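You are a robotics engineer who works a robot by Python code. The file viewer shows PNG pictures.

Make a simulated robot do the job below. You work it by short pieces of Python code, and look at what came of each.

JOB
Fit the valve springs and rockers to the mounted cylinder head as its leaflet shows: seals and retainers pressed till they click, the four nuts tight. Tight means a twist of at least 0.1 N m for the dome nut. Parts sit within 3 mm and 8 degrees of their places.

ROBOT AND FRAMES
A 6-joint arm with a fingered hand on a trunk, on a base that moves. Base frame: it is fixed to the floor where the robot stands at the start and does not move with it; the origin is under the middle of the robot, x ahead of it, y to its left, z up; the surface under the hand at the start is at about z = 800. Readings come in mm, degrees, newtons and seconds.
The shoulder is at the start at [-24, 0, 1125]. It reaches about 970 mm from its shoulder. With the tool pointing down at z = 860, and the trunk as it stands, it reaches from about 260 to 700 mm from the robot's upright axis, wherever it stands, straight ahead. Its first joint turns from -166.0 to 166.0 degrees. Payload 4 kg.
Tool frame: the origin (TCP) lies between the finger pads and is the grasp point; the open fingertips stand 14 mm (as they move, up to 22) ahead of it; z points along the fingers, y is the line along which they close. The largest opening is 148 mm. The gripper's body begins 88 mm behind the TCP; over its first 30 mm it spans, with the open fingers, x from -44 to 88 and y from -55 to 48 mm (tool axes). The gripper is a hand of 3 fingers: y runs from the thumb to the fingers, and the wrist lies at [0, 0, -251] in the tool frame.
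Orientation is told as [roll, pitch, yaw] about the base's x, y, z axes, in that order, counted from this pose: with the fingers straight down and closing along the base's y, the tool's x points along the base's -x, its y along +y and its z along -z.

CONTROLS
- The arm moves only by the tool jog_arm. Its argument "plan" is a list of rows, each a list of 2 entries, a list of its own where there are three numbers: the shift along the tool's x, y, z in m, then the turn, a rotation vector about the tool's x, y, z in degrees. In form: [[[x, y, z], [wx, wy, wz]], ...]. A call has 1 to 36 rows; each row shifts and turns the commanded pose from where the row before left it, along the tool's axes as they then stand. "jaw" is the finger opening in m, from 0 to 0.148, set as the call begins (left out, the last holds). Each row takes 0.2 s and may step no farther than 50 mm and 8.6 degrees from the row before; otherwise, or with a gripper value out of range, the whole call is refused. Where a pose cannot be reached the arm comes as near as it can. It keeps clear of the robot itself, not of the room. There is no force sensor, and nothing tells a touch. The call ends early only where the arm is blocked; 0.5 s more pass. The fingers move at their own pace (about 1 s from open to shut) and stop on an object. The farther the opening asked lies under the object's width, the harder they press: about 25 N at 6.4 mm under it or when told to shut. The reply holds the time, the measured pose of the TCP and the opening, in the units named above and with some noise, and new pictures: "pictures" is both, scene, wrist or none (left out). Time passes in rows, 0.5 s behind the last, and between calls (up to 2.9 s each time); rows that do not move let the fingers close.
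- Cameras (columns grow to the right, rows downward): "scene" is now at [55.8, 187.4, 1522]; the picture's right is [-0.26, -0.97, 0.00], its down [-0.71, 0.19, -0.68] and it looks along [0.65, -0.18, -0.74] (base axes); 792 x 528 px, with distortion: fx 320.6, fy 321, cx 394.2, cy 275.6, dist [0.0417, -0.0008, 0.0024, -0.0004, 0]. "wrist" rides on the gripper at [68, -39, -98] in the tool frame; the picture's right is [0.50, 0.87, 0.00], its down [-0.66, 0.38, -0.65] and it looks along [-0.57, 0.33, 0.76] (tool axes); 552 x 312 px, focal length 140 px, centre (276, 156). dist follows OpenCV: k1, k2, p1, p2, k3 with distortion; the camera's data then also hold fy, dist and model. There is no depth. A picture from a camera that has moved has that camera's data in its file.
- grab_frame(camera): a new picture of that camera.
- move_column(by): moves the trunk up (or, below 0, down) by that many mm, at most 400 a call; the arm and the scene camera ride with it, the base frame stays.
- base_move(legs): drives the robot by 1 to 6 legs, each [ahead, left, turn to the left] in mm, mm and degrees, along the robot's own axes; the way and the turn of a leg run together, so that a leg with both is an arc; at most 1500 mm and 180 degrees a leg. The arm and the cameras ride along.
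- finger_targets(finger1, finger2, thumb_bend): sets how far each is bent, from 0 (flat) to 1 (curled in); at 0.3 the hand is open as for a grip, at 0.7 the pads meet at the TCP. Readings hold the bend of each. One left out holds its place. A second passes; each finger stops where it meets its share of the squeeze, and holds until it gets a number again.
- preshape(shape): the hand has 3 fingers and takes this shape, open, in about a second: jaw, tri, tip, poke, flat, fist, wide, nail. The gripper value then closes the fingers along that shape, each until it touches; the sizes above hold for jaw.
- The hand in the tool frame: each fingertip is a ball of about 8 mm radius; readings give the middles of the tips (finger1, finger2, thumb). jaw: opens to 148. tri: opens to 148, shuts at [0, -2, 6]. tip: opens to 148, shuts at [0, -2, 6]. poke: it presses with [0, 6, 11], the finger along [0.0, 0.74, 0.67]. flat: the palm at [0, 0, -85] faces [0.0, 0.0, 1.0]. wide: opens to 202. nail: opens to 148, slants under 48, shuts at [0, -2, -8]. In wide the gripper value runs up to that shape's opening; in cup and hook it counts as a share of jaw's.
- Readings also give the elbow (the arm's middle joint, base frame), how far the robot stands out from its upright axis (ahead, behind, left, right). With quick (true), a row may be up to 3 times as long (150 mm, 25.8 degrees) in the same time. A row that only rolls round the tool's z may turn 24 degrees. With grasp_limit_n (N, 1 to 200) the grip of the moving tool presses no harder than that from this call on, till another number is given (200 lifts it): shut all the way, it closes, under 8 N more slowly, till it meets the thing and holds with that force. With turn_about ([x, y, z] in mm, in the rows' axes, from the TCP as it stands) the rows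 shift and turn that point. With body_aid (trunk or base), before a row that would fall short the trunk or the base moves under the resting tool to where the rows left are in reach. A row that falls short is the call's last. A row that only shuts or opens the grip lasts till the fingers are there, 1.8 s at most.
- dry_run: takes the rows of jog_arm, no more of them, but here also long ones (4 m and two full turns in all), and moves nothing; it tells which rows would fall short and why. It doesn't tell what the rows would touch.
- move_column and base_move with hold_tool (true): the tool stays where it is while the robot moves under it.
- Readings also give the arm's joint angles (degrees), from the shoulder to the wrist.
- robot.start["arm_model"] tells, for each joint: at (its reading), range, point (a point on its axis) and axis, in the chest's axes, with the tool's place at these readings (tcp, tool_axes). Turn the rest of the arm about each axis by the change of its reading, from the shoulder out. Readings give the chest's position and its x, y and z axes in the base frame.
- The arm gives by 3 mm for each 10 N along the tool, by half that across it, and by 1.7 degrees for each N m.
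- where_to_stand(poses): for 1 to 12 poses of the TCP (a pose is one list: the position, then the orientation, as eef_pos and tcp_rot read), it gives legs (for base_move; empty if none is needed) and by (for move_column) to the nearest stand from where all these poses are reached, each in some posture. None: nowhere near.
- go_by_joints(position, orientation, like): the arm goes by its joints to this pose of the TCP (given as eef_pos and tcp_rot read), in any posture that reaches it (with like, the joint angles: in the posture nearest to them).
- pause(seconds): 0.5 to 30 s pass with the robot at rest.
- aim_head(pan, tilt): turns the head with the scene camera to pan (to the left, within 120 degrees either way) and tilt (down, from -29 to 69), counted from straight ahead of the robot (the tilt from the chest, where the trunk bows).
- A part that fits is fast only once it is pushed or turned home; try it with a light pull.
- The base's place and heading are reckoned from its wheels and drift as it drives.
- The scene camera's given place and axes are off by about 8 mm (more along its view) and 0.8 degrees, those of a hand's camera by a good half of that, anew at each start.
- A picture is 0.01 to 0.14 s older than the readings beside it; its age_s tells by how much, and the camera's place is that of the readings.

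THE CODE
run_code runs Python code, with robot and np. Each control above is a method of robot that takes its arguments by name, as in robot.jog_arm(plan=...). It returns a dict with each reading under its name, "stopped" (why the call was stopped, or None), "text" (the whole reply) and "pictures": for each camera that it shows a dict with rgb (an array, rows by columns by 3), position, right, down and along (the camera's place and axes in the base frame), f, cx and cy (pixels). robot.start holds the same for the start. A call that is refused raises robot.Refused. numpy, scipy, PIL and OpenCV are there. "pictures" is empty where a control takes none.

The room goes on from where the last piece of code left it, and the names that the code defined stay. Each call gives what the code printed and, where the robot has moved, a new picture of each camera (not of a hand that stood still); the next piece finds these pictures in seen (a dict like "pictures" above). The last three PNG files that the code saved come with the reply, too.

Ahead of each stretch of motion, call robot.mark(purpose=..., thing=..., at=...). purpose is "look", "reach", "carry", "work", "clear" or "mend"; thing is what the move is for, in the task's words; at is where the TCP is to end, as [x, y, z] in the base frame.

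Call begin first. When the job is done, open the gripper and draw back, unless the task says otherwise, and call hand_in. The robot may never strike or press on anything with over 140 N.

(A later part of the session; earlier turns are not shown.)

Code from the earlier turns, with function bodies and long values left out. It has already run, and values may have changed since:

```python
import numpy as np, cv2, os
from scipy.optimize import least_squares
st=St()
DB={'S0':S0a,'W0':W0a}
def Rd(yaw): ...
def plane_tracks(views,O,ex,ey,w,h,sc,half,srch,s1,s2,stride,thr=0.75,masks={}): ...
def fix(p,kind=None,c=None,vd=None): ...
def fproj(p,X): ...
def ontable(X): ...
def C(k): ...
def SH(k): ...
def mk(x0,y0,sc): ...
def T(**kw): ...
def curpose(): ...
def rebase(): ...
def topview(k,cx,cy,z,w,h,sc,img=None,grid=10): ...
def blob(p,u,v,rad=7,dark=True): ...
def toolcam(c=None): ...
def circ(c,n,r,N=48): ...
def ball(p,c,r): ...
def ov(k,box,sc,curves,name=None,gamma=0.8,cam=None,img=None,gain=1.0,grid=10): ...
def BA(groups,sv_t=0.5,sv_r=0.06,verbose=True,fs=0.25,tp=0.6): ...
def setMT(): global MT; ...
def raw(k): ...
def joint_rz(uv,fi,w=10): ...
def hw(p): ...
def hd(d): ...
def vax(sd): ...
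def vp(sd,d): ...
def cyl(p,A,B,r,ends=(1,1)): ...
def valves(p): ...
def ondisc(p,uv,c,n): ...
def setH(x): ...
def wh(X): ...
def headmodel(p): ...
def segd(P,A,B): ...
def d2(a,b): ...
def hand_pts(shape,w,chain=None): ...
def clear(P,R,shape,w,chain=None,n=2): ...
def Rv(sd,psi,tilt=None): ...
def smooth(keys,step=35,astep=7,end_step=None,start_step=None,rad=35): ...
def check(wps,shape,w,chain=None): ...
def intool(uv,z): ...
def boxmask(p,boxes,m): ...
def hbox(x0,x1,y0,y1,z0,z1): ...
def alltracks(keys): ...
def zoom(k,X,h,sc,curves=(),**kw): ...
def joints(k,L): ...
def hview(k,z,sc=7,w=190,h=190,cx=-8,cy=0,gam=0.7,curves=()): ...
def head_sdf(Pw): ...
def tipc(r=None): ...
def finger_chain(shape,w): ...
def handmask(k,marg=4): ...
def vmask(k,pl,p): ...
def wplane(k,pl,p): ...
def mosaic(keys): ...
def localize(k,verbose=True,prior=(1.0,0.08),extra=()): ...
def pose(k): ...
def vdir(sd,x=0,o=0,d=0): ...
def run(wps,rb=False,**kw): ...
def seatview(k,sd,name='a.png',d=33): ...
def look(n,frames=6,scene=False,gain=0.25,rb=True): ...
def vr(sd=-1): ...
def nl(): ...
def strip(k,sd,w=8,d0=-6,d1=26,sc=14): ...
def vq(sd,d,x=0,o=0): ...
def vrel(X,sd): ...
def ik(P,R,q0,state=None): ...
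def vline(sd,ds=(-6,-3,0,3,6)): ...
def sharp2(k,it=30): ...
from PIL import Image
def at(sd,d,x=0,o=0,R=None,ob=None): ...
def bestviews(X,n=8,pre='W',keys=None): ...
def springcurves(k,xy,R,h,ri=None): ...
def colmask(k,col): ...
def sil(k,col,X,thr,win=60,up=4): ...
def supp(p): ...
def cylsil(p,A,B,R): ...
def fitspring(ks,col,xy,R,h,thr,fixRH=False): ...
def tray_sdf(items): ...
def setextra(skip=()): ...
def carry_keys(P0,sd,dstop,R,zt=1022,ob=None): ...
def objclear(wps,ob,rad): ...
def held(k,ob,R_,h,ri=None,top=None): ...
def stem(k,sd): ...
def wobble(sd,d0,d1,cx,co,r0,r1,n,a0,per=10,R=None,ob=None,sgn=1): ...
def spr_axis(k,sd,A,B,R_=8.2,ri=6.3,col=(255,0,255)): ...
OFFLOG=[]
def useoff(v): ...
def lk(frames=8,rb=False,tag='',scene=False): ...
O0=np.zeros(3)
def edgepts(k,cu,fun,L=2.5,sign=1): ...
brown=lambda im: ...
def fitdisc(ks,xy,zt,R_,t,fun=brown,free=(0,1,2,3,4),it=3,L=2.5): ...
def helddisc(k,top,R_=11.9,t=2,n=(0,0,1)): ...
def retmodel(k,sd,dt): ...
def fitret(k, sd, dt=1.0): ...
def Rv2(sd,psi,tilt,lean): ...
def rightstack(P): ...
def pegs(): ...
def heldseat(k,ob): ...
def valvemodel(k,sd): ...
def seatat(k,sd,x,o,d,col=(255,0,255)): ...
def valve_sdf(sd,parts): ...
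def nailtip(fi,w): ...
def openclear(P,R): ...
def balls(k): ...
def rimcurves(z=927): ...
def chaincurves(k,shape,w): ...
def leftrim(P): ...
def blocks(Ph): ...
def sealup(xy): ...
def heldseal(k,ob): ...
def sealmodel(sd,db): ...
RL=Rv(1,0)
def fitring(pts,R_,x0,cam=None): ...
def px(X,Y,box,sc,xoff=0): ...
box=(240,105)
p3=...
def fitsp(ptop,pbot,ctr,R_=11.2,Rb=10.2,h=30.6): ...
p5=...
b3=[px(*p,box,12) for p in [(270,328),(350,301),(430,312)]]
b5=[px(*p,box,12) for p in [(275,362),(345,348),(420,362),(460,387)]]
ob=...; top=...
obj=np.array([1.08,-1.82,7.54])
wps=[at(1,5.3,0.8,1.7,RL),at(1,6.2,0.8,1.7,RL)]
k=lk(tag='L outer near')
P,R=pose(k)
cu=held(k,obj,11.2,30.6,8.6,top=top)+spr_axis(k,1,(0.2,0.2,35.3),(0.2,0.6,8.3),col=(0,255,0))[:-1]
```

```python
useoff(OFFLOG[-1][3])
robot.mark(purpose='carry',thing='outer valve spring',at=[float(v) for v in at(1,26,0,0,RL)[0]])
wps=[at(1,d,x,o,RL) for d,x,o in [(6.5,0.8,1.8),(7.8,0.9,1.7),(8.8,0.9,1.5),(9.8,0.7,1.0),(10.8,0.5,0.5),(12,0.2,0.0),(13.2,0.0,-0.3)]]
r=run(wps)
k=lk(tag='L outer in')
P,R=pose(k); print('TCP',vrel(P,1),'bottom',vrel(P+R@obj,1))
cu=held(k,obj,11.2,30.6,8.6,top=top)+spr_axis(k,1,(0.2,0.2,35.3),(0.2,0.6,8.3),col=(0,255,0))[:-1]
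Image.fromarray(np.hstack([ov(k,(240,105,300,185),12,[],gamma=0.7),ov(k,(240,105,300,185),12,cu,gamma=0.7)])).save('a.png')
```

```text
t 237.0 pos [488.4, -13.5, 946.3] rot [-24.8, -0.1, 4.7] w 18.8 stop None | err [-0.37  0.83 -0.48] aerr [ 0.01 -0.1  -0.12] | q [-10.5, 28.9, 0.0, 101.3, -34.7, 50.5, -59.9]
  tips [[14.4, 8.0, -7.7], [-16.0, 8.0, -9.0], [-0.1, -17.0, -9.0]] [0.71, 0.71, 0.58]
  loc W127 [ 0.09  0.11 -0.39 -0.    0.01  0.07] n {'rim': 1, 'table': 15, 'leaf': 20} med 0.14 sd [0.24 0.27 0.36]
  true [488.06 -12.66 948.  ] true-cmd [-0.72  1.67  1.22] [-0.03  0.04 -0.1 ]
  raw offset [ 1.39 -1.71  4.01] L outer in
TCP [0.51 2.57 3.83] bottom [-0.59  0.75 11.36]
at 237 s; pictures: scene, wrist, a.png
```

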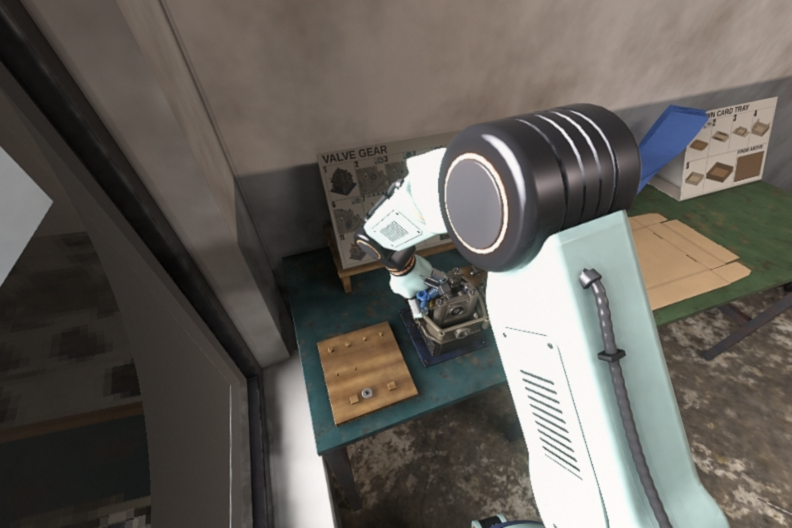

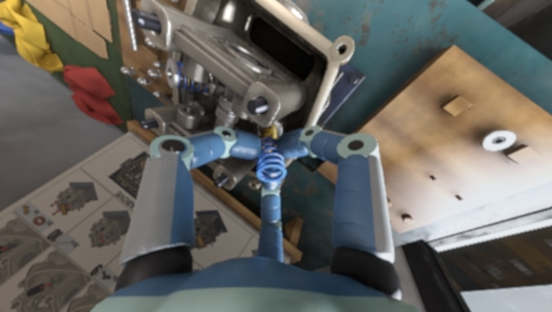

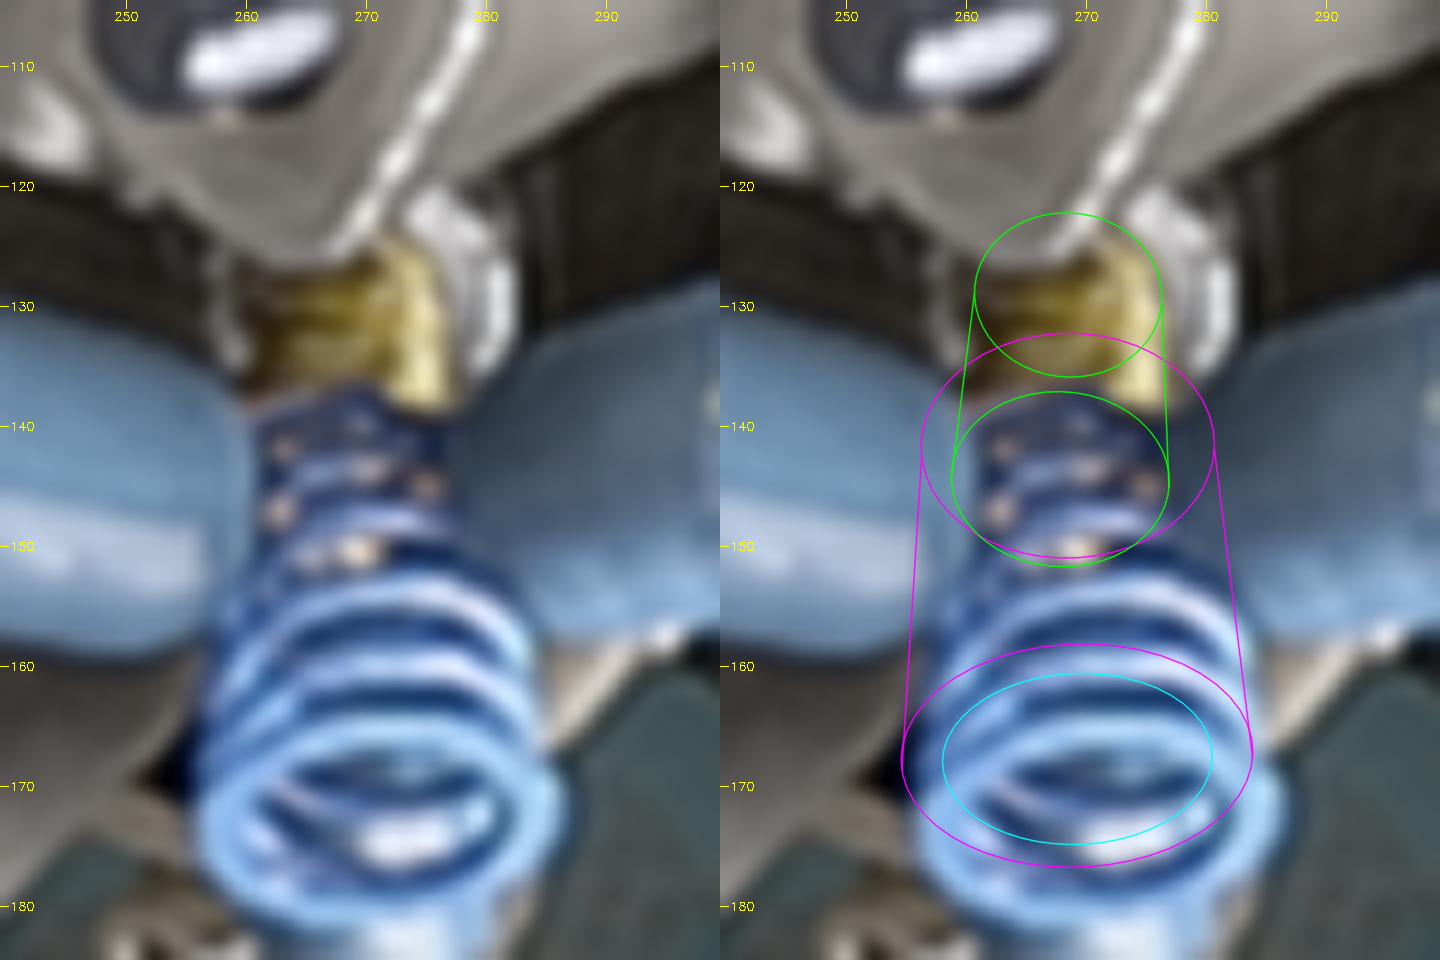

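```python
p7=[px(*p,box,12) for p in [(194,825),(230,770),(305,730),(395,715),(475,722),(540,755),(566,800),(535,860),(460,905),(365,927),(285,920),(218,882)]]
b7=[px(*p,box,12) for p in [(280,405),(355,390),(430,410)]]
top,ob=fitsp(p7,b7,np.array((-0.1,0.1))); P,R=pose(k); print(k,'bottom tool',ob,'valve-rel',vrel(P+R@ob,1),vrel(P+R@top,1))
v=fitring(p7,11.2,[0.1,0.1,-24,0.1,-0.05])
cu=held(k,ob,11.2,30.6,8.6,top=top)+spr_axis(k,1,(0.2,0.2,35.3),(0.2,0.6,8.3),col=(0,255,0))[:-1]+stem(k,1)
a=ov(k,(240,105,300,185),12,cu,gamma=0.7)
sc_=lk(frames=12,scene=True)
print([kk for kk in DB if kk[0]=='S'][-5:])
Image.fromarray(a).save('a.png')
```

```text
[ -0.71   2.78 -27.36   0.04  -0.15] [ 2.1  0.6  0.5  1.   0.2  0.9  2.4  0.1  1.3  0.3  0.4  0.4  0.6  0.3  0.3  0.3 -0.8]
W127 bottom tool [ 0.39 -1.82  2.87] valve-rel [0.11 0.75 6.7 ] [  1.26   5.37 -23.53]
[  1.24   1.79 -29.32   0.06  -0.18] [0.14 0.07 0.03 0.14 0.1  0.09 0.19 0.14 0.19 0.11 0.11 0.21]
  loc W128 [ 0.06  0.11 -0.36  0.    0.01  0.07] n {'rim': 1, 'table': 15, 'leaf': 20} med 0.12 sd [0.23 0.26 0.36]
  true [488.02 -12.65 948.03] true-cmd [-0.75  1.68  1.25] [-0.02  0.05 -0.1 ]
  raw offset [ 1.35 -1.71  4.03] 
['S20', 'S34', 'S37', 'S89', 'S128']
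at 237 s; pictures: a.png
```

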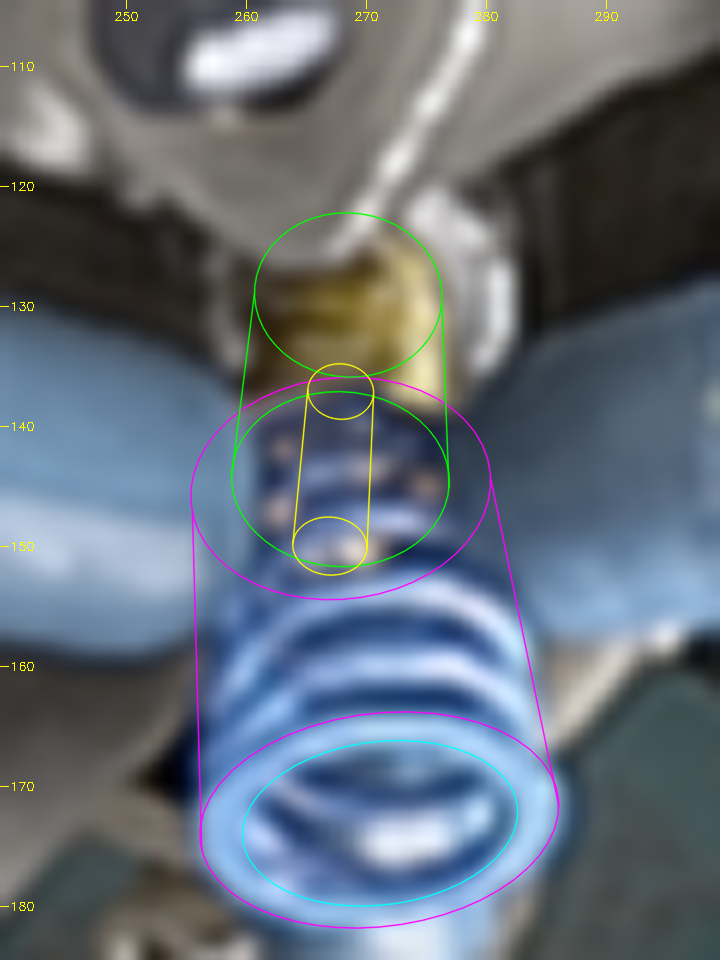

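```python
for k in ['W116','W117','W118','W119','W120','W121','W122']:
    P,R=pose(k); print(k,vrel(P,1),'cam',vrel(C(k)['position'],1))
print(bestviews(vq(1,14),30,keys=[f'W{i}' for i in range(119,129)]))
ims=[]
for k in ['W121','S128']:
    cu=spr_axis(k,1,(0.2,0.2,35.3),(0.2,0.6,8.3),col=(0,255,0))+stem(k,1)
    ims.append(np.vstack([zoom(k,vq(1,14),22,12,cu,gamma=0.7),zoom(k,vq(1,14),22,12,[],gamma=0.7)]))
Image.fromarray(np.hstack(ims)).save('a.png')
ims=[]
for k in ['W116','W117','W118','W119']:
    ims.append(ov(k,(245,110,295,180),9,[],gamma=0.7))
Image.fromarray(np.hstack(ims)).save('b.png')
```

```text
W116 [ -0.73  -0.03 -22.95] cam [ -69.7   -32.82 -121.2 ]
W117 [0.   1.57 8.51] cam [-69.04 -31.26 -89.67]
W118 [-0.09  1.23 18.26] cam [-69.14 -31.46 -79.96]
W119 [-0.68  0.74 23.53] cam [-69.81 -32.06 -74.61]
W120 [ -0.59  -0.11 -15.4 ] cam [ -69.72  -32.88 -113.54]
W121 [-62.75 239.78 -16.57] cam [-139.07  192.47 -102.72]
W122 [ -0.04  -2.25 -13.97] cam [ -69.2   -35.29 -112.  ]
[(117, 'W119', 267, 156), (131, 'W127', 267, 140), (131, 'W128', 267, 140), (135, 'W124', 268, 140), (135, 'W125', 270, 135), (135, 'W126', 267, 135), (142, 'W123', 268, 132), (146, 'W122', 272, 133), (147, 'W120', 270, 132)]
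at 237 s; pictures: a.png, b.png
```

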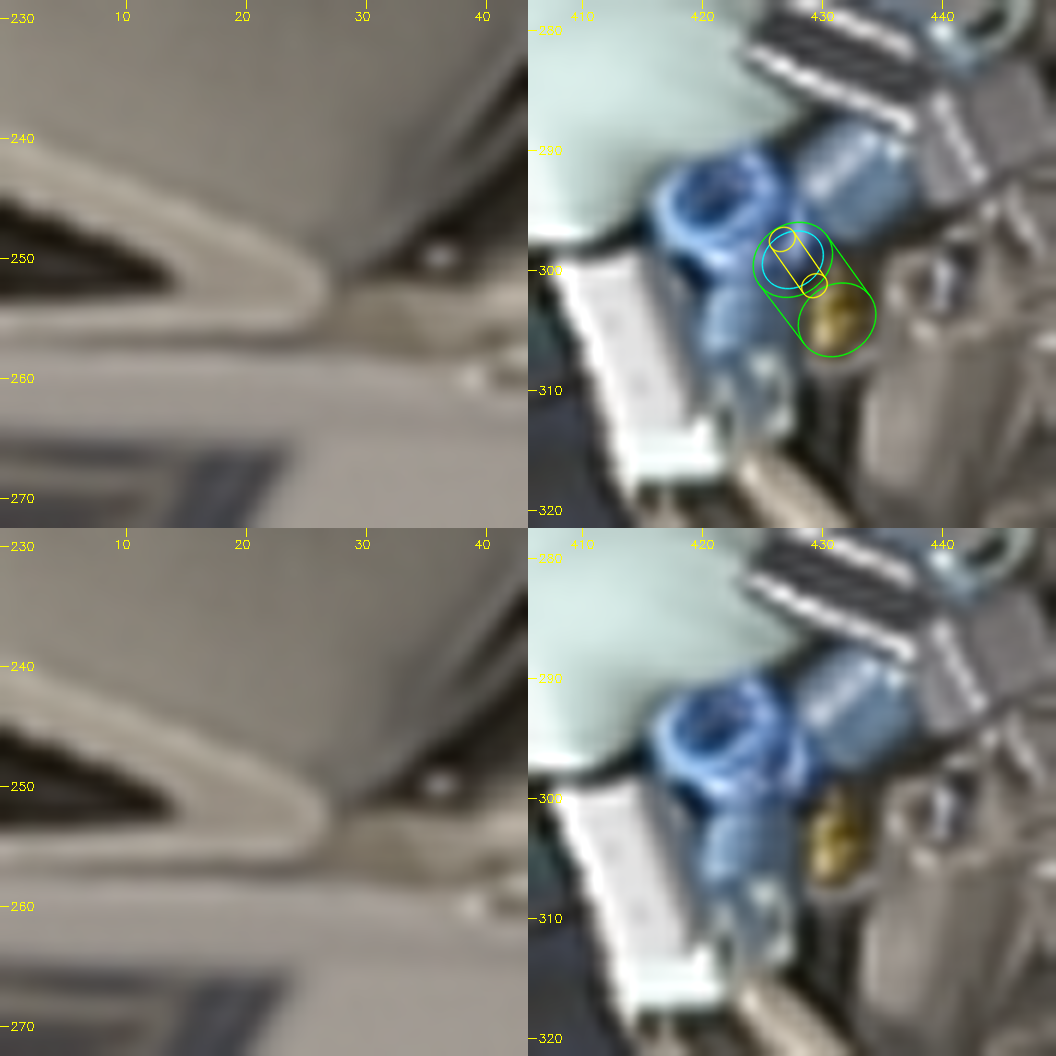

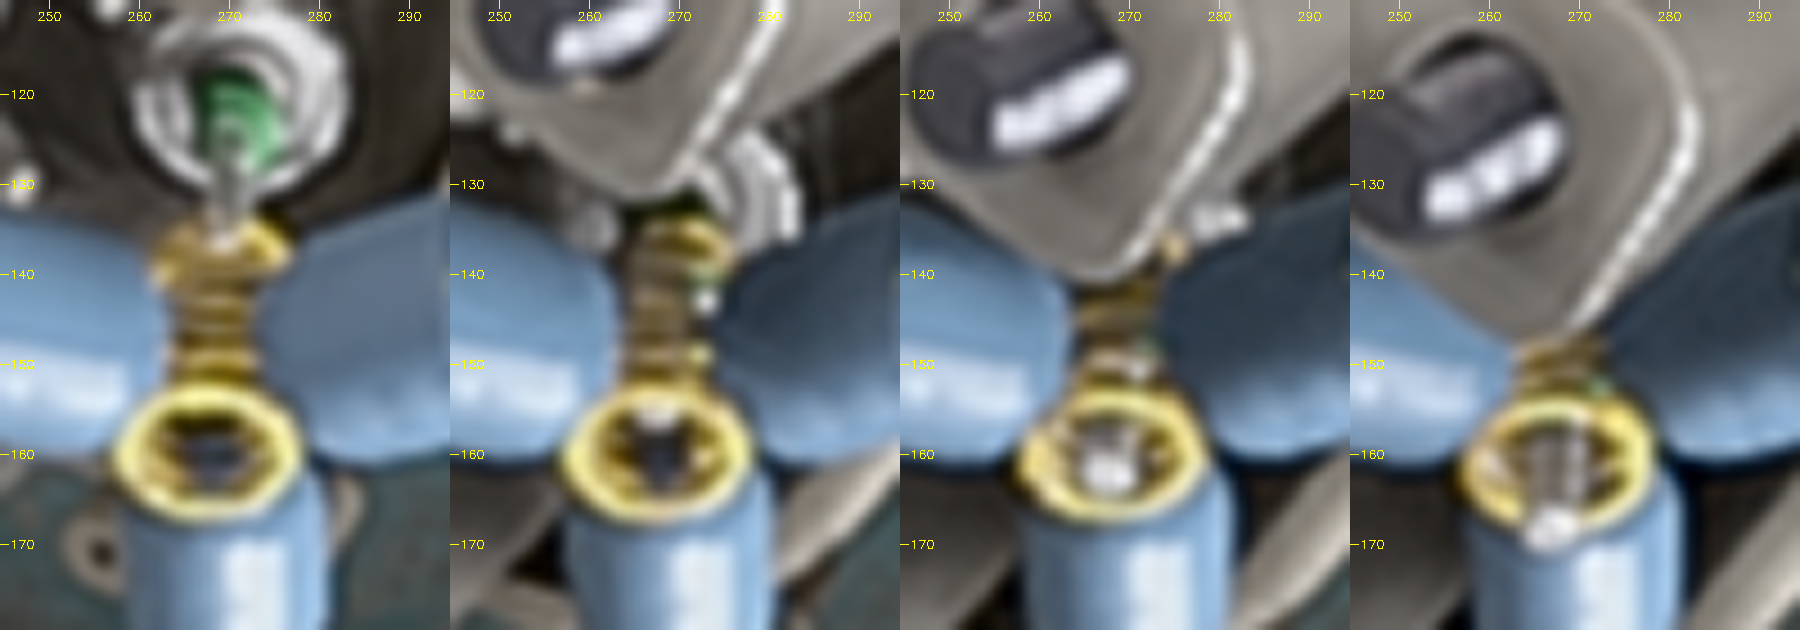

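```python
print('cmd',vrel(st.P,1))
robot.mark(purpose='mend',thing='outer valve spring',at=[float(v) for v in vq(1,5,0.6,-0.5)])
wps=[at(1,d,x,o,RL,O0) for d,x,o in [(5.0,1.0,1.0),(4.8,0.8,0.2),(4.8,0.6,-0.5)]]
r=run(wps)
k=lk(tag='L outer in')
P,R=pose(k); print('TCP',vrel(P,1),'bottom',vrel(P+R@ob,1))
cu=held(k,ob,11.2,30.6,8.6,top=top)+spr_axis(k,1,(0.2,0.2,35.3),(0.2,0.6,8.3),col=(0,255,0))[:-1]
Image.fromarray(np.hstack([ov(k,(240,105,300,185),12,[],gamma=0.7),ov(k,(240,105,300,185),12,cu,gamma=0.7)])).save('a.png')
```

```text
cmd [1.08 1.52 5.66]
t 237.9 pos [487.9, -14.8, 947.9] rot [-24.8, -0.1, 4.7] w 18.3 stop None | err [-0.52  1.04 -0.51] aerr [ 0.01 -0.1  -0.12] | q [-10.4, 28.7, 0.0, 101.5, -34.7, 50.5, -60.0]
  tips [[14.4, 8.0, -7.7], [-16.0, 8.0, -9.0], [-0.2, -17.2, -8.4]] [0.71, 0.71, 0.58]
  loc W129 [-0.13  0.06  0.6   0.02 -0.04  0.04] n {'rim': 1, 'table': 15, 'leaf': 19} med 0.13 sd [0.24 0.29 0.36]
  true [487.49 -13.97 948.66] true-cmd [-0.93  1.86  0.25] [-0.05  0.07 -0.1 ]
  raw offset [ 1.17 -1.52  3.04] L outer in
TCP [-0.17  1.15  3.76] bottom [-0.57 -0.67  6.63]
at 238 s; pictures: scene, wrist, a.png
```

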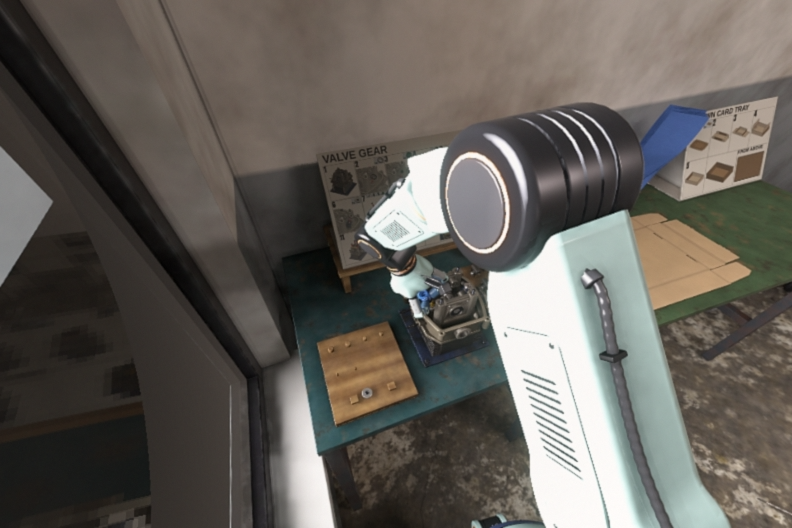

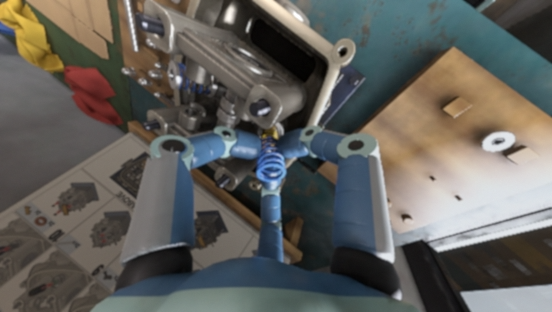

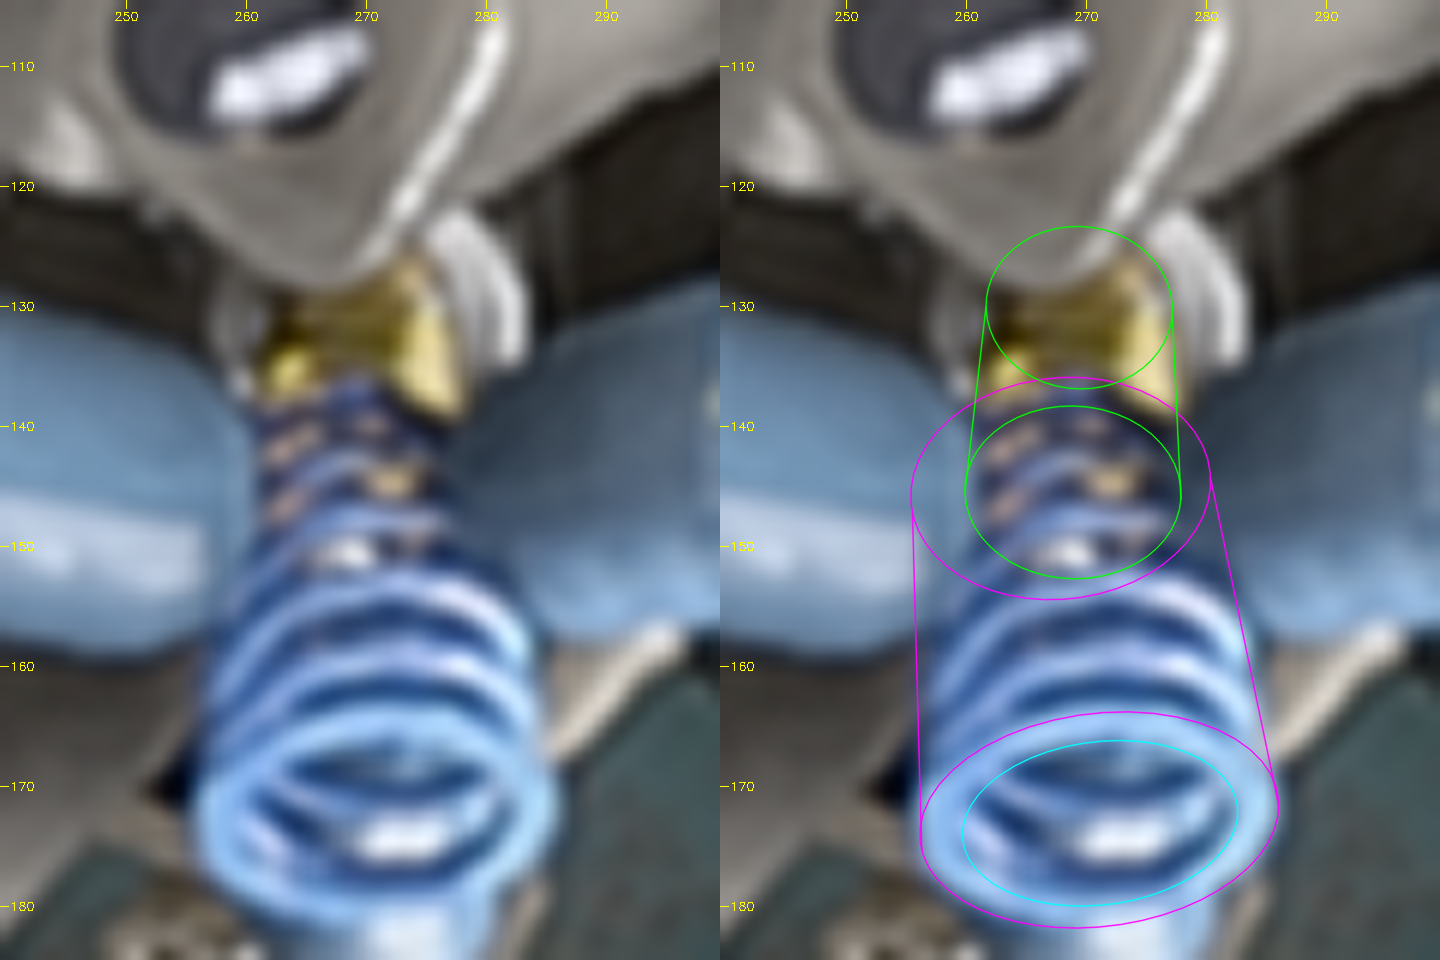

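```python
wps=[at(1,d,x,o,RL,O0) for d,x,o in [(5.2,0.5,-1.1),(6.0,0.5,-1.4),(7.0,0.5,-1.5),(7.8,0.5,-1.5)]]
r=run(wps)
k=lk(tag='L outer in')
P,R=pose(k); print('TCP',vrel(P,1),'bottom',vrel(P+R@ob,1))
cu=held(k,ob,11.2,30.6,8.6,top=top)+spr_axis(k,1,(0.2,0.2,35.3),(0.2,0.6,8.3),col=(0,255,0))[:-1]
Image.fromarray(np.hstack([ov(k,(240,105,300,185),12,[],gamma=0.7),ov(k,(240,105,300,185),12,cu,gamma=0.7)])).save('a.png')
```

```text
t 239.1 pos [488.7, -17.2, 944.8] rot [-24.8, -0.1, 4.7] w 18.3 stop None | err [ 0.2  0.8 -1.3] aerr [ 0.01 -0.1  -0.12] | q [-10.1, 28.9, 0.0, 101.7, -34.9, 50.0, -60.0]
  tips [[15.5, 6.9, -7.6], [-16.0, 8.0, -9.0], [-0.2, -17.2, -8.4]] [0.71, 0.71, 0.58]
  loc W130 [ 0.08  0.96  0.36  0.04 -0.    0.  ] n {'rim': 1, 'table': 13, 'leaf': 19} med 0.16 sd [0.26 0.32 0.36]
  true [487.69 -16.77 945.91] true-cmd [-0.81  1.23 -0.19] [ 0.01  0.07 -0.04]
  raw offset [ 1.29 -2.15  2.59] L outer in
TCP [-0.21 -0.24  7.43] bottom [-0.6  -2.06 10.31]
at 239 s; pictures: scene, wrist, a.png
```

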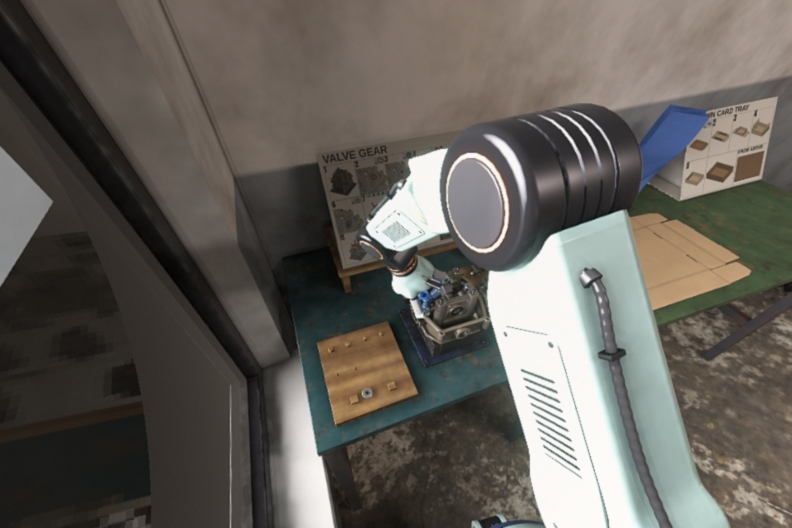

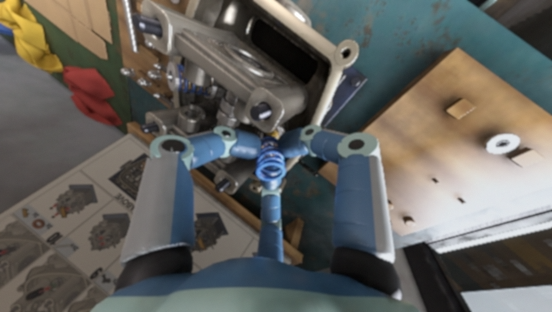

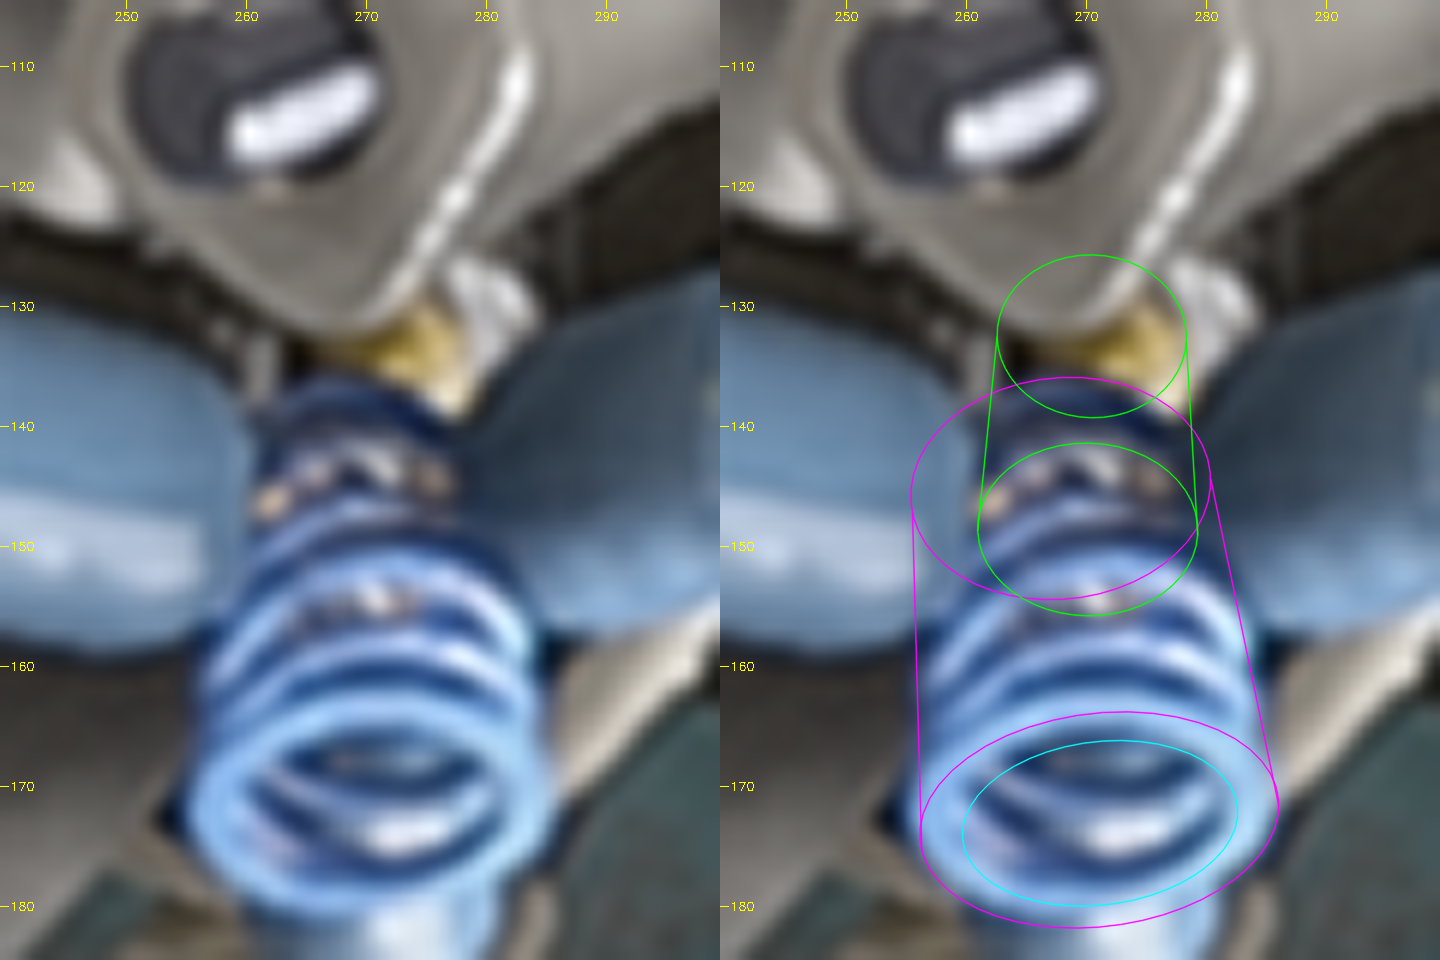

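```python
useoff(OFFLOG[-1][3])
for d in (18,20,22,24,26,28,30): print(d,clear(vq(1,d),RL,'nail',20),clear(vq(1,d),RL,'nail',27))
```

```text
18 [(2.2, 'cradle', 'f2l2'), (5.8, 'rimL', 'f0l2')] [(2.4, 'cradle', 'f2l2'), (4.8, 'rimL', 'f0l2')]
20 [(1.9, 'cradle', 'f2l2'), (4.1, 'rimL', 'f0l2')] [(2.1, 'cradle', 'f2l2'), (3.1, 'rimL', 'f0l2')]
22 [(1.7, 'cradle', 'f2l2'), (2.4, 'rimL', 'f0l2')] [(1.4, 'rimL', 'f0l2'), (1.7, 'rim', 'f0l2')]
24 [(0.7, 'rimL', 'f0l2'), (1.0, 'rim', 'f0l2')] [(-0.3, 'rimL', 'f0l2'), (0.0, 'rim', 'f0l2')]
26 [(-0.9, 'rimL', 'f0l2'), (-0.6, 'rim', 'f0l1')] [(-2.0, 'rimL', 'f0l2'), (-1.7, 'rim', 'f0l2')]
28 [(-2.7, 'rimL', 'f0l2'), (-2.4, 'rim', 'f0l1')] [(-3.6, 'rimL', 'f0l2'), (-3.4, 'rim', 'f0l2')]
30 [(-4.2, 'rimL', 'f0l2'), (-4.0, 'rim', 'f0l1')] [(-5.3, 'rimL', 'f0l2'), (-5.0, 'rim', 'f0l1')]
at 239 s; pictures: none, as the robot has not moved
```

```python
robot.mark(purpose='carry',thing='outer valve spring',at=[float(v) for v in vq(1,21.5)])
wps=[at(1,d,x,o,RL,O0) for d,x,o in [(10,-0.1,0.0),(14,0,0.2),(18,0.1,0.3),(21.5,0.1,0.3)]]
r=run(wps)
k=lk(tag='L outer down')
P,R=pose(k); print('TCP',vrel(P,1))
a=ov(k,(240,115,300,195),10,held(k,[0,-0.3,3.5],11.2,30.6,8.6),gamma=0.7)
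Image.fromarray(a).save('a.png')
```

```text
t 240.3 pos [488.1, -22.0, 931.7] rot [-24.8, -0.1, 4.7] w 18.4 stop None | err [-0.35  0.14 -1.21] aerr [ 0.01 -0.1  -0.12] | q [-9.5, 30.2, 0.0, 102.0, -35.7, 48.5, -59.3]
  tips [[15.5, 6.9, -7.6], [-16.0, 8.0, -9.0], [-0.2, -17.2, -8.4]] [0.71, 0.71, 0.58]
  loc W131 [-0.75 -0.45  0.88 -0.01  0.01  0.08] n {'rim': 1, 'table': 7, 'leaf': 16} med 0.17 sd [0.22 0.22 0.4 ]
  true [488.26 -21.97 933.21] true-cmd [-0.18  0.16  0.3 ] [ 0.    0.01 -0.1 ]
  raw offset [ 1.11 -1.99  2.89] L outer down
TCP [-0.07  0.34 21.16]
at 240 s; pictures: scene, wrist, a.png
```

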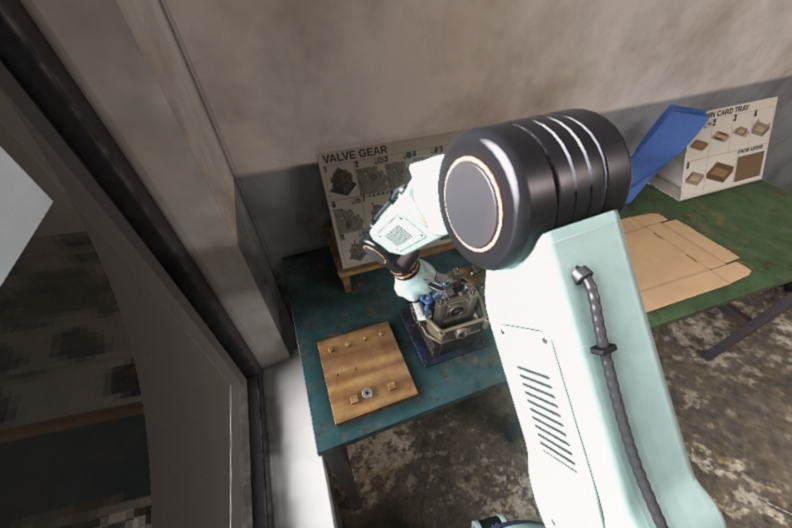

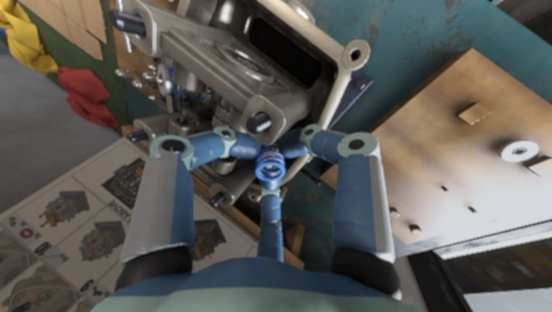

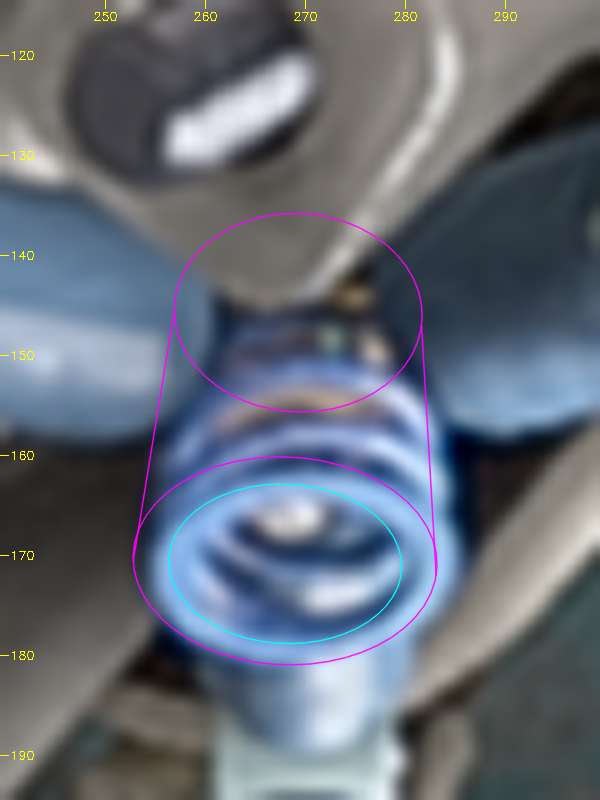

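```python
robot.mark(purpose='clear',thing='outer valve spring',at=[float(v) for v in vq(1,-16)])
wps=[at(1,21.5,0.1,0.3,RL,O0)]*3+[at(1,d,0,0.2,RL,O0) for d in (18,10,-2,-14)]
r=run(wps,jaw=0.028,grasp_limit_n=200)
k=lk(tag='L retreat')
P,R=pose(k); print('TCP',vrel(P,1))
cu=spr_axis(k,1,(0,0,35.3),(0,0,4.7),11.2,8.6,col=(0,255,0))+stem(k,1)
a=np.hstack([zoom(k,vq(1,14),22,12,cu,gamma=0.7),zoom(k,vq(1,14),22,12,[],gamma=0.7)])
cu=spr_axis('W70',-1,(0,0,35.3),(0,0,4.7),11.2,8.6,col=(0,255,0))+stem('W70',-1)
b=np.hstack([zoom('W70',vq(-1,14),22,12,cu,gamma=0.7),zoom('W70',vq(-1,14),22,12,[],gamma=0.7)])
Image.fromarray(np.vstack([a,b])).save('a.png')
```

```text
t 242.7 pos [486.8, -6.3, 963.0] rot [-24.8, -0.1, 4.7] w 27.8 stop None | err [-0.3   1.09 -2.18] aerr [ 0.01 -0.1  -0.12] | q [-11.3, 27.1, 0.0, 101.2, -33.7, 52.5, -60.6]
  tips [[19.7, 10.9, -8.2], [-18.4, 10.0, -8.0], [-0.1, -21.8, -8.1]] [0.68, 0.68, 0.56]
  loc W132 [-0.52  0.03 -0.02 -0.02  0.    0.14] n {'rim': 1, 'table': 29, 'leaf': 17} med 0.13 sd [0.23 0.27 0.3 ]
  true [485.96  -6.4  964.34] true-cmd [-1.14  1.   -0.84] [-0.01 -0.02 -0.08]
  raw offset [ 0.15 -1.15  1.76] L retreat
TCP [ -1.05   1.54 -13.7 ]
at 243 s; pictures: scene, wrist, a.png
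```

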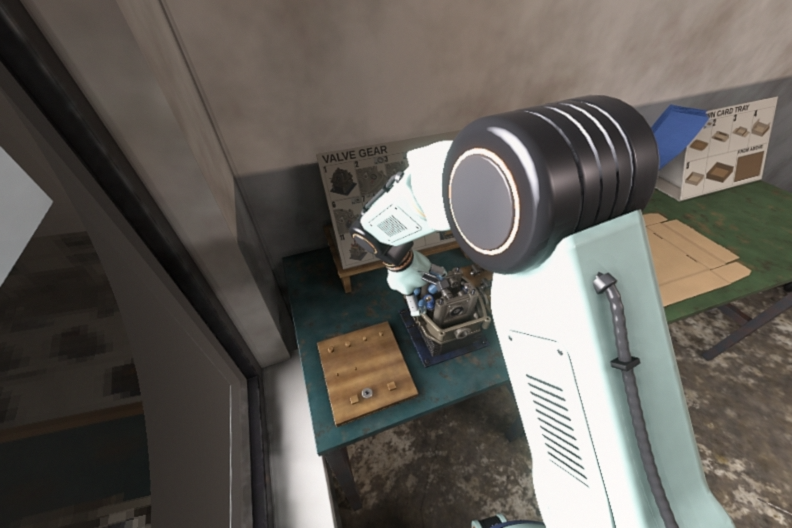

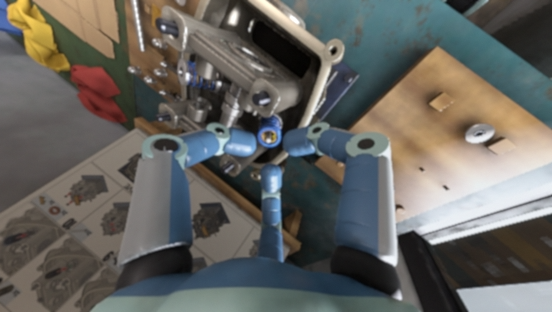

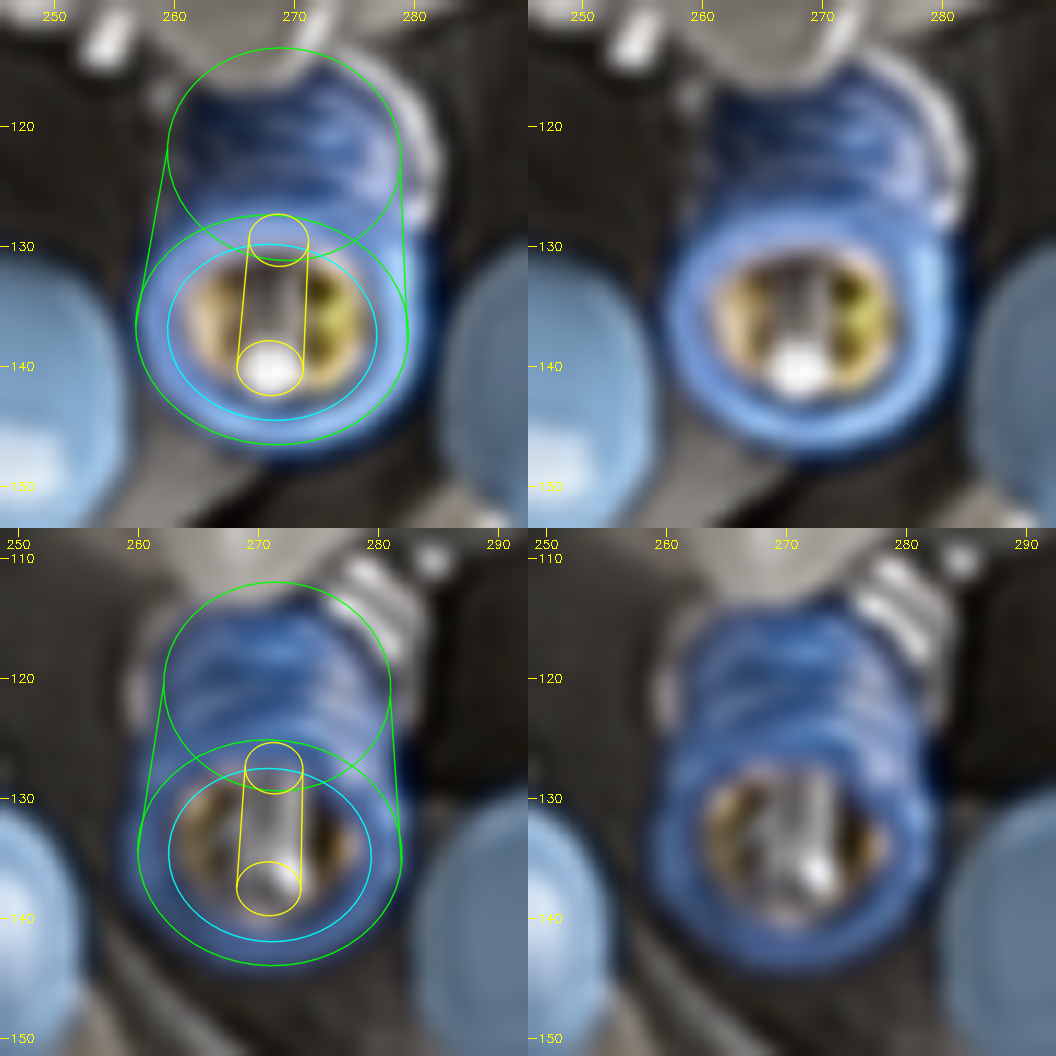

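```python
setextra(skip=('ret2',))
Pg=np.array([360.7,167,821.5])
for yaw in range(-45,50,10): print(yaw,clear(Pg,Rd(yaw),'nail',33,n=2),clear(Pg,Rd(yaw),'nail',28,n=1))
print(bestviews(Pg,10))
for kk,t,p,m in OFFLOG:
    if t.startswith('tray'): print(kk,t,p,m)
cu=[circ([360.7,167,829.5],[0,0,1],12)]
Image.fromarray(np.hstack([zoom(k_,Pg,30,7,cu) for k_ in ['W132','W121',bestviews(Pg,1)[0][1]]])).save('a.png')
```

```text
-45 [(-6.4, 'blocks', 'f0l2'), (22.5, 'parts', 'f1l1')] [(-6.4, 'blocks', 'f0l2')]
-35 [(-6.4, 'blocks', 'f0l2'), (16.4, 'parts', 'f1l1')] [(-6.1, 'blocks', 'f0l2')]
-25 [(-5.9, 'blocks', 'f0l2'), (12.5, 'parts', 'f1l1')] [(-4.9, 'blocks', 'f0l2')]
-15 [(-2.1, 'blocks', 'f0l2'), (12.1, 'parts', 'f1l1')] [(-1.9, 'blocks', 'f0l2')]
-5 [(2.0, 'blocks', 'f0l2'), (15.5, 'parts', 'f1l1')] [(1.8, 'blocks', 'f0l2')]
5 [(2.4, 'blocks', 'f2l1'), (21.2, 'parts', 'f1l1')] [(3.6, 'blocks', 'f2l1')]
15 [(3.1, 'blocks', 'f2l1'), (26.6, 'parts', 'f1l1')] [(4.3, 'blocks', 'f2l1')]
25 [(2.6, 'blocks', 'f1l2'), (29.2, 'parts', 'f1l1')] [(1.7, 'blocks', 'f1l2')]
35 [(-1.2, 'blocks', 'f1l2'), (34.3, 'parts', 'f1l1')] [(-2.0, 'blocks', 'f1l2')]
45 [(-4.8, 'blocks', 'f1l2'), (41.0, 'parts', 'f1l1')] [(-5.4, 'blocks', 'f1l2')]
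[(86, 'W72', 370, 76), (87, 'W73', 365, 74), (103, 'W71', 350, 63), (116, 'W65', 378, 108), (121, 'W115', 327, 120), (124, 'W121', 240, 69), (126, 'W107', 200, 154), (129, 'W106', 202, 153), (139, 'W64', 365, 93), (140, 'W114', 319, 105)]
W64 tray approach [394.63  72.09 868.87] [ 2.4  -4.58  3.47]
W65 tray down [392.75  76.29 836.97] [ 1.63 -3.39  1.87]
W71 tray approach [442.33 140.89 846.11] [ 2.63 -1.01  3.31]
W72 tray down [440.63 136.56 820.49] [ 1.42 -2.86  1.59]
W83 tray approach [494.71 115.11 843.92] [ 1.71 -1.39  2.92]
W84 tray down [495.35 114.62 822.17] [ 2.11 -2.55  3.57]
W105 tray approach [342.18 226.63 844.02] [ 2.38 -3.07  1.02]
W106 tray down [341.95 226.9  822.95] [ 0.97 -3.66  2.07]
W114 tray approach [399.03 127.9  862.58] [ 3.58 -2.49 -0.82]
W115 tray down [396.52 127.   834.49] [ 1.29 -3.67  0.09]
W121 tray approach [406.2  205.11 867.01] [ 2.1  -1.49 -0.79]
at 243 s; pictures: a.png
```

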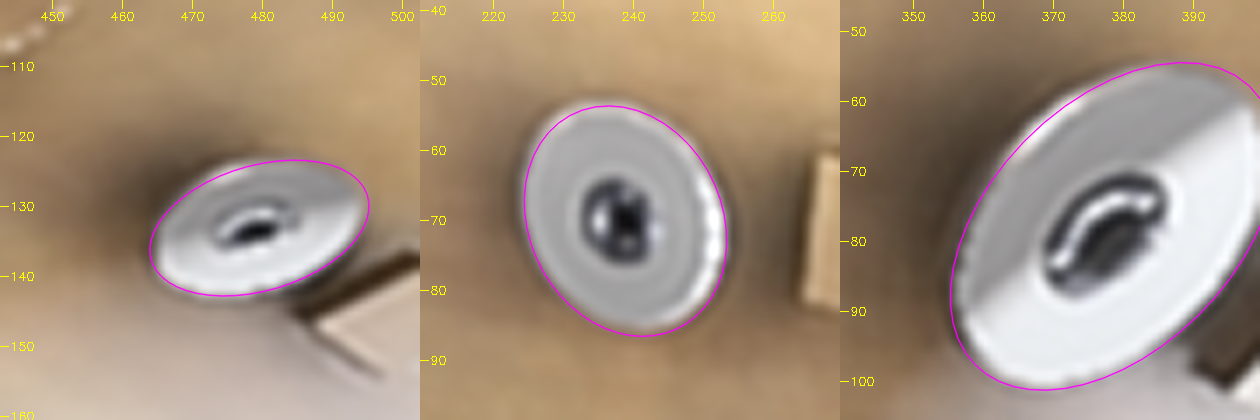

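```python
robot.mark(purpose='reach',thing='spring retainer',at=[360.7,167,821.5])
useoff([2.0,-2.5,1.0])
Rg=Rd(10)
keys=[(vq(1,-45),RL),(np.array([400,110,960.]),None),(np.array([360.7,167,890.]),Rg),(np.array([360.7,167,846.]),Rg)]
wps=smooth(keys,38,7,end_step=12,start_step=20); check(wps,'nail',33)
r=run(wps,jaw=0.033)
k=lk(tag='tray approach')
cu=[circ([360.7,167,829.5],[0,0,1],12)]
Image.fromarray(zoom(k,np.array([360.7,167,829.5]),40,8,cu)).save('a.png')
```

```text
rows 10 min clear (22.6, 'blocks', 'f0l2') at row 9
t 245.1 pos [363.3, 165.7, 846.9] rot [0.0, 0.0, 10.2] w 31.5 stop None | err [ 2.6 -1.3  0.9] aerr [ 0.  -0.   0.2] | q [-23.1, 29.7, 0.0, 120.9, -7.7, 22.6, -70.1]
  tips [[20.9, 11.2, -8.7], [-21.3, 12.3, -7.4], [0.2, -23.7, -8.2]] [0.66, 0.66, 0.54]
no matches
  true [363.16 166.21 848.  ] true-cmd [ 2.46 -0.79  2.  ] [ 0.04 -0.05  0.13]
  raw offset [ 4.46 -3.29  3.  ] tray approach
at 245 s; pictures: scene, wrist, a.png
```

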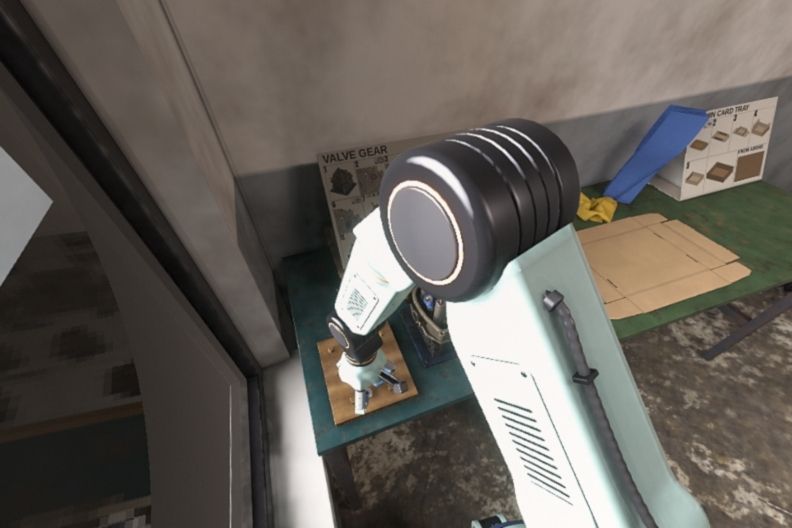

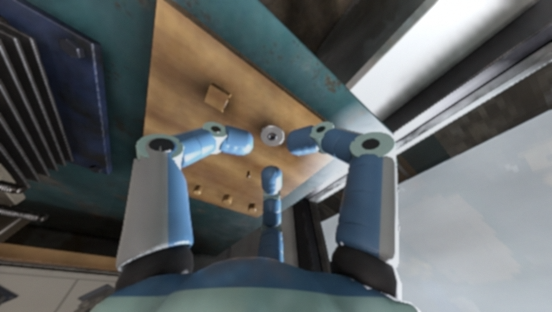

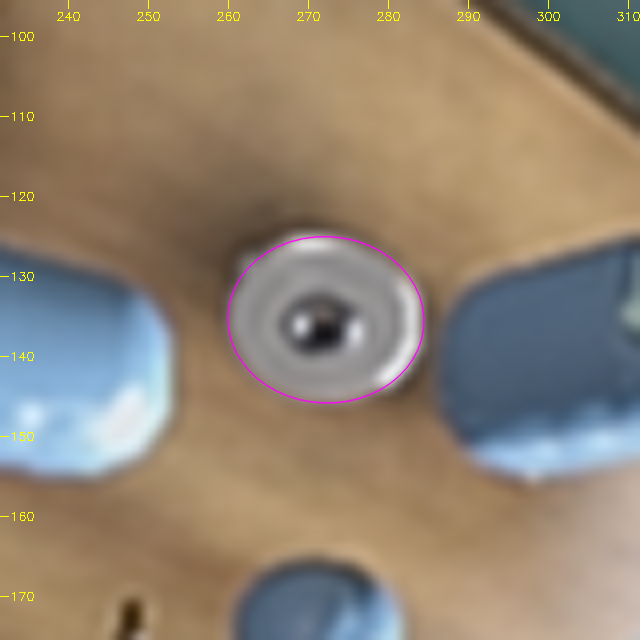

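```python
useoff([2.8,-3.3,2.2])
wps=[(np.array([360.7,167,z]),Rg,50) for z in (836,828,823.5,821.7)]
r=run(wps)
k=lk(tag='tray down')
cu=[circ([360.7,167,829.5],[0,0,1],12)]
Image.fromarray(zoom(k,np.array([360.7,167,829.5]),40,8,cu)).save('a.png')
```

```text
t 246.2 pos [361.9, 167.2, 819.9] rot [0.0, 0.0, 10.2] w 31.6 stop None | err [ 1.2  0.2 -1.8] aerr [ 0.  -0.   0.2] | q [-23.2, 33.5, 0.0, 120.6, -9.1, 19.1, -68.4]
  tips [[20.9, 11.2, -8.7], [-21.3, 12.3, -7.4], [0.2, -23.7, -8.2]] [0.66, 0.66, 0.54]
no matches
  true [359.87 168.06 819.88] true-cmd [-0.83  1.06 -1.82] [ 0.05 -0.02  0.07]
  raw offset [ 1.97 -2.24  0.38] tray down
at 246 s; pictures: scene, wrist, a.png
```

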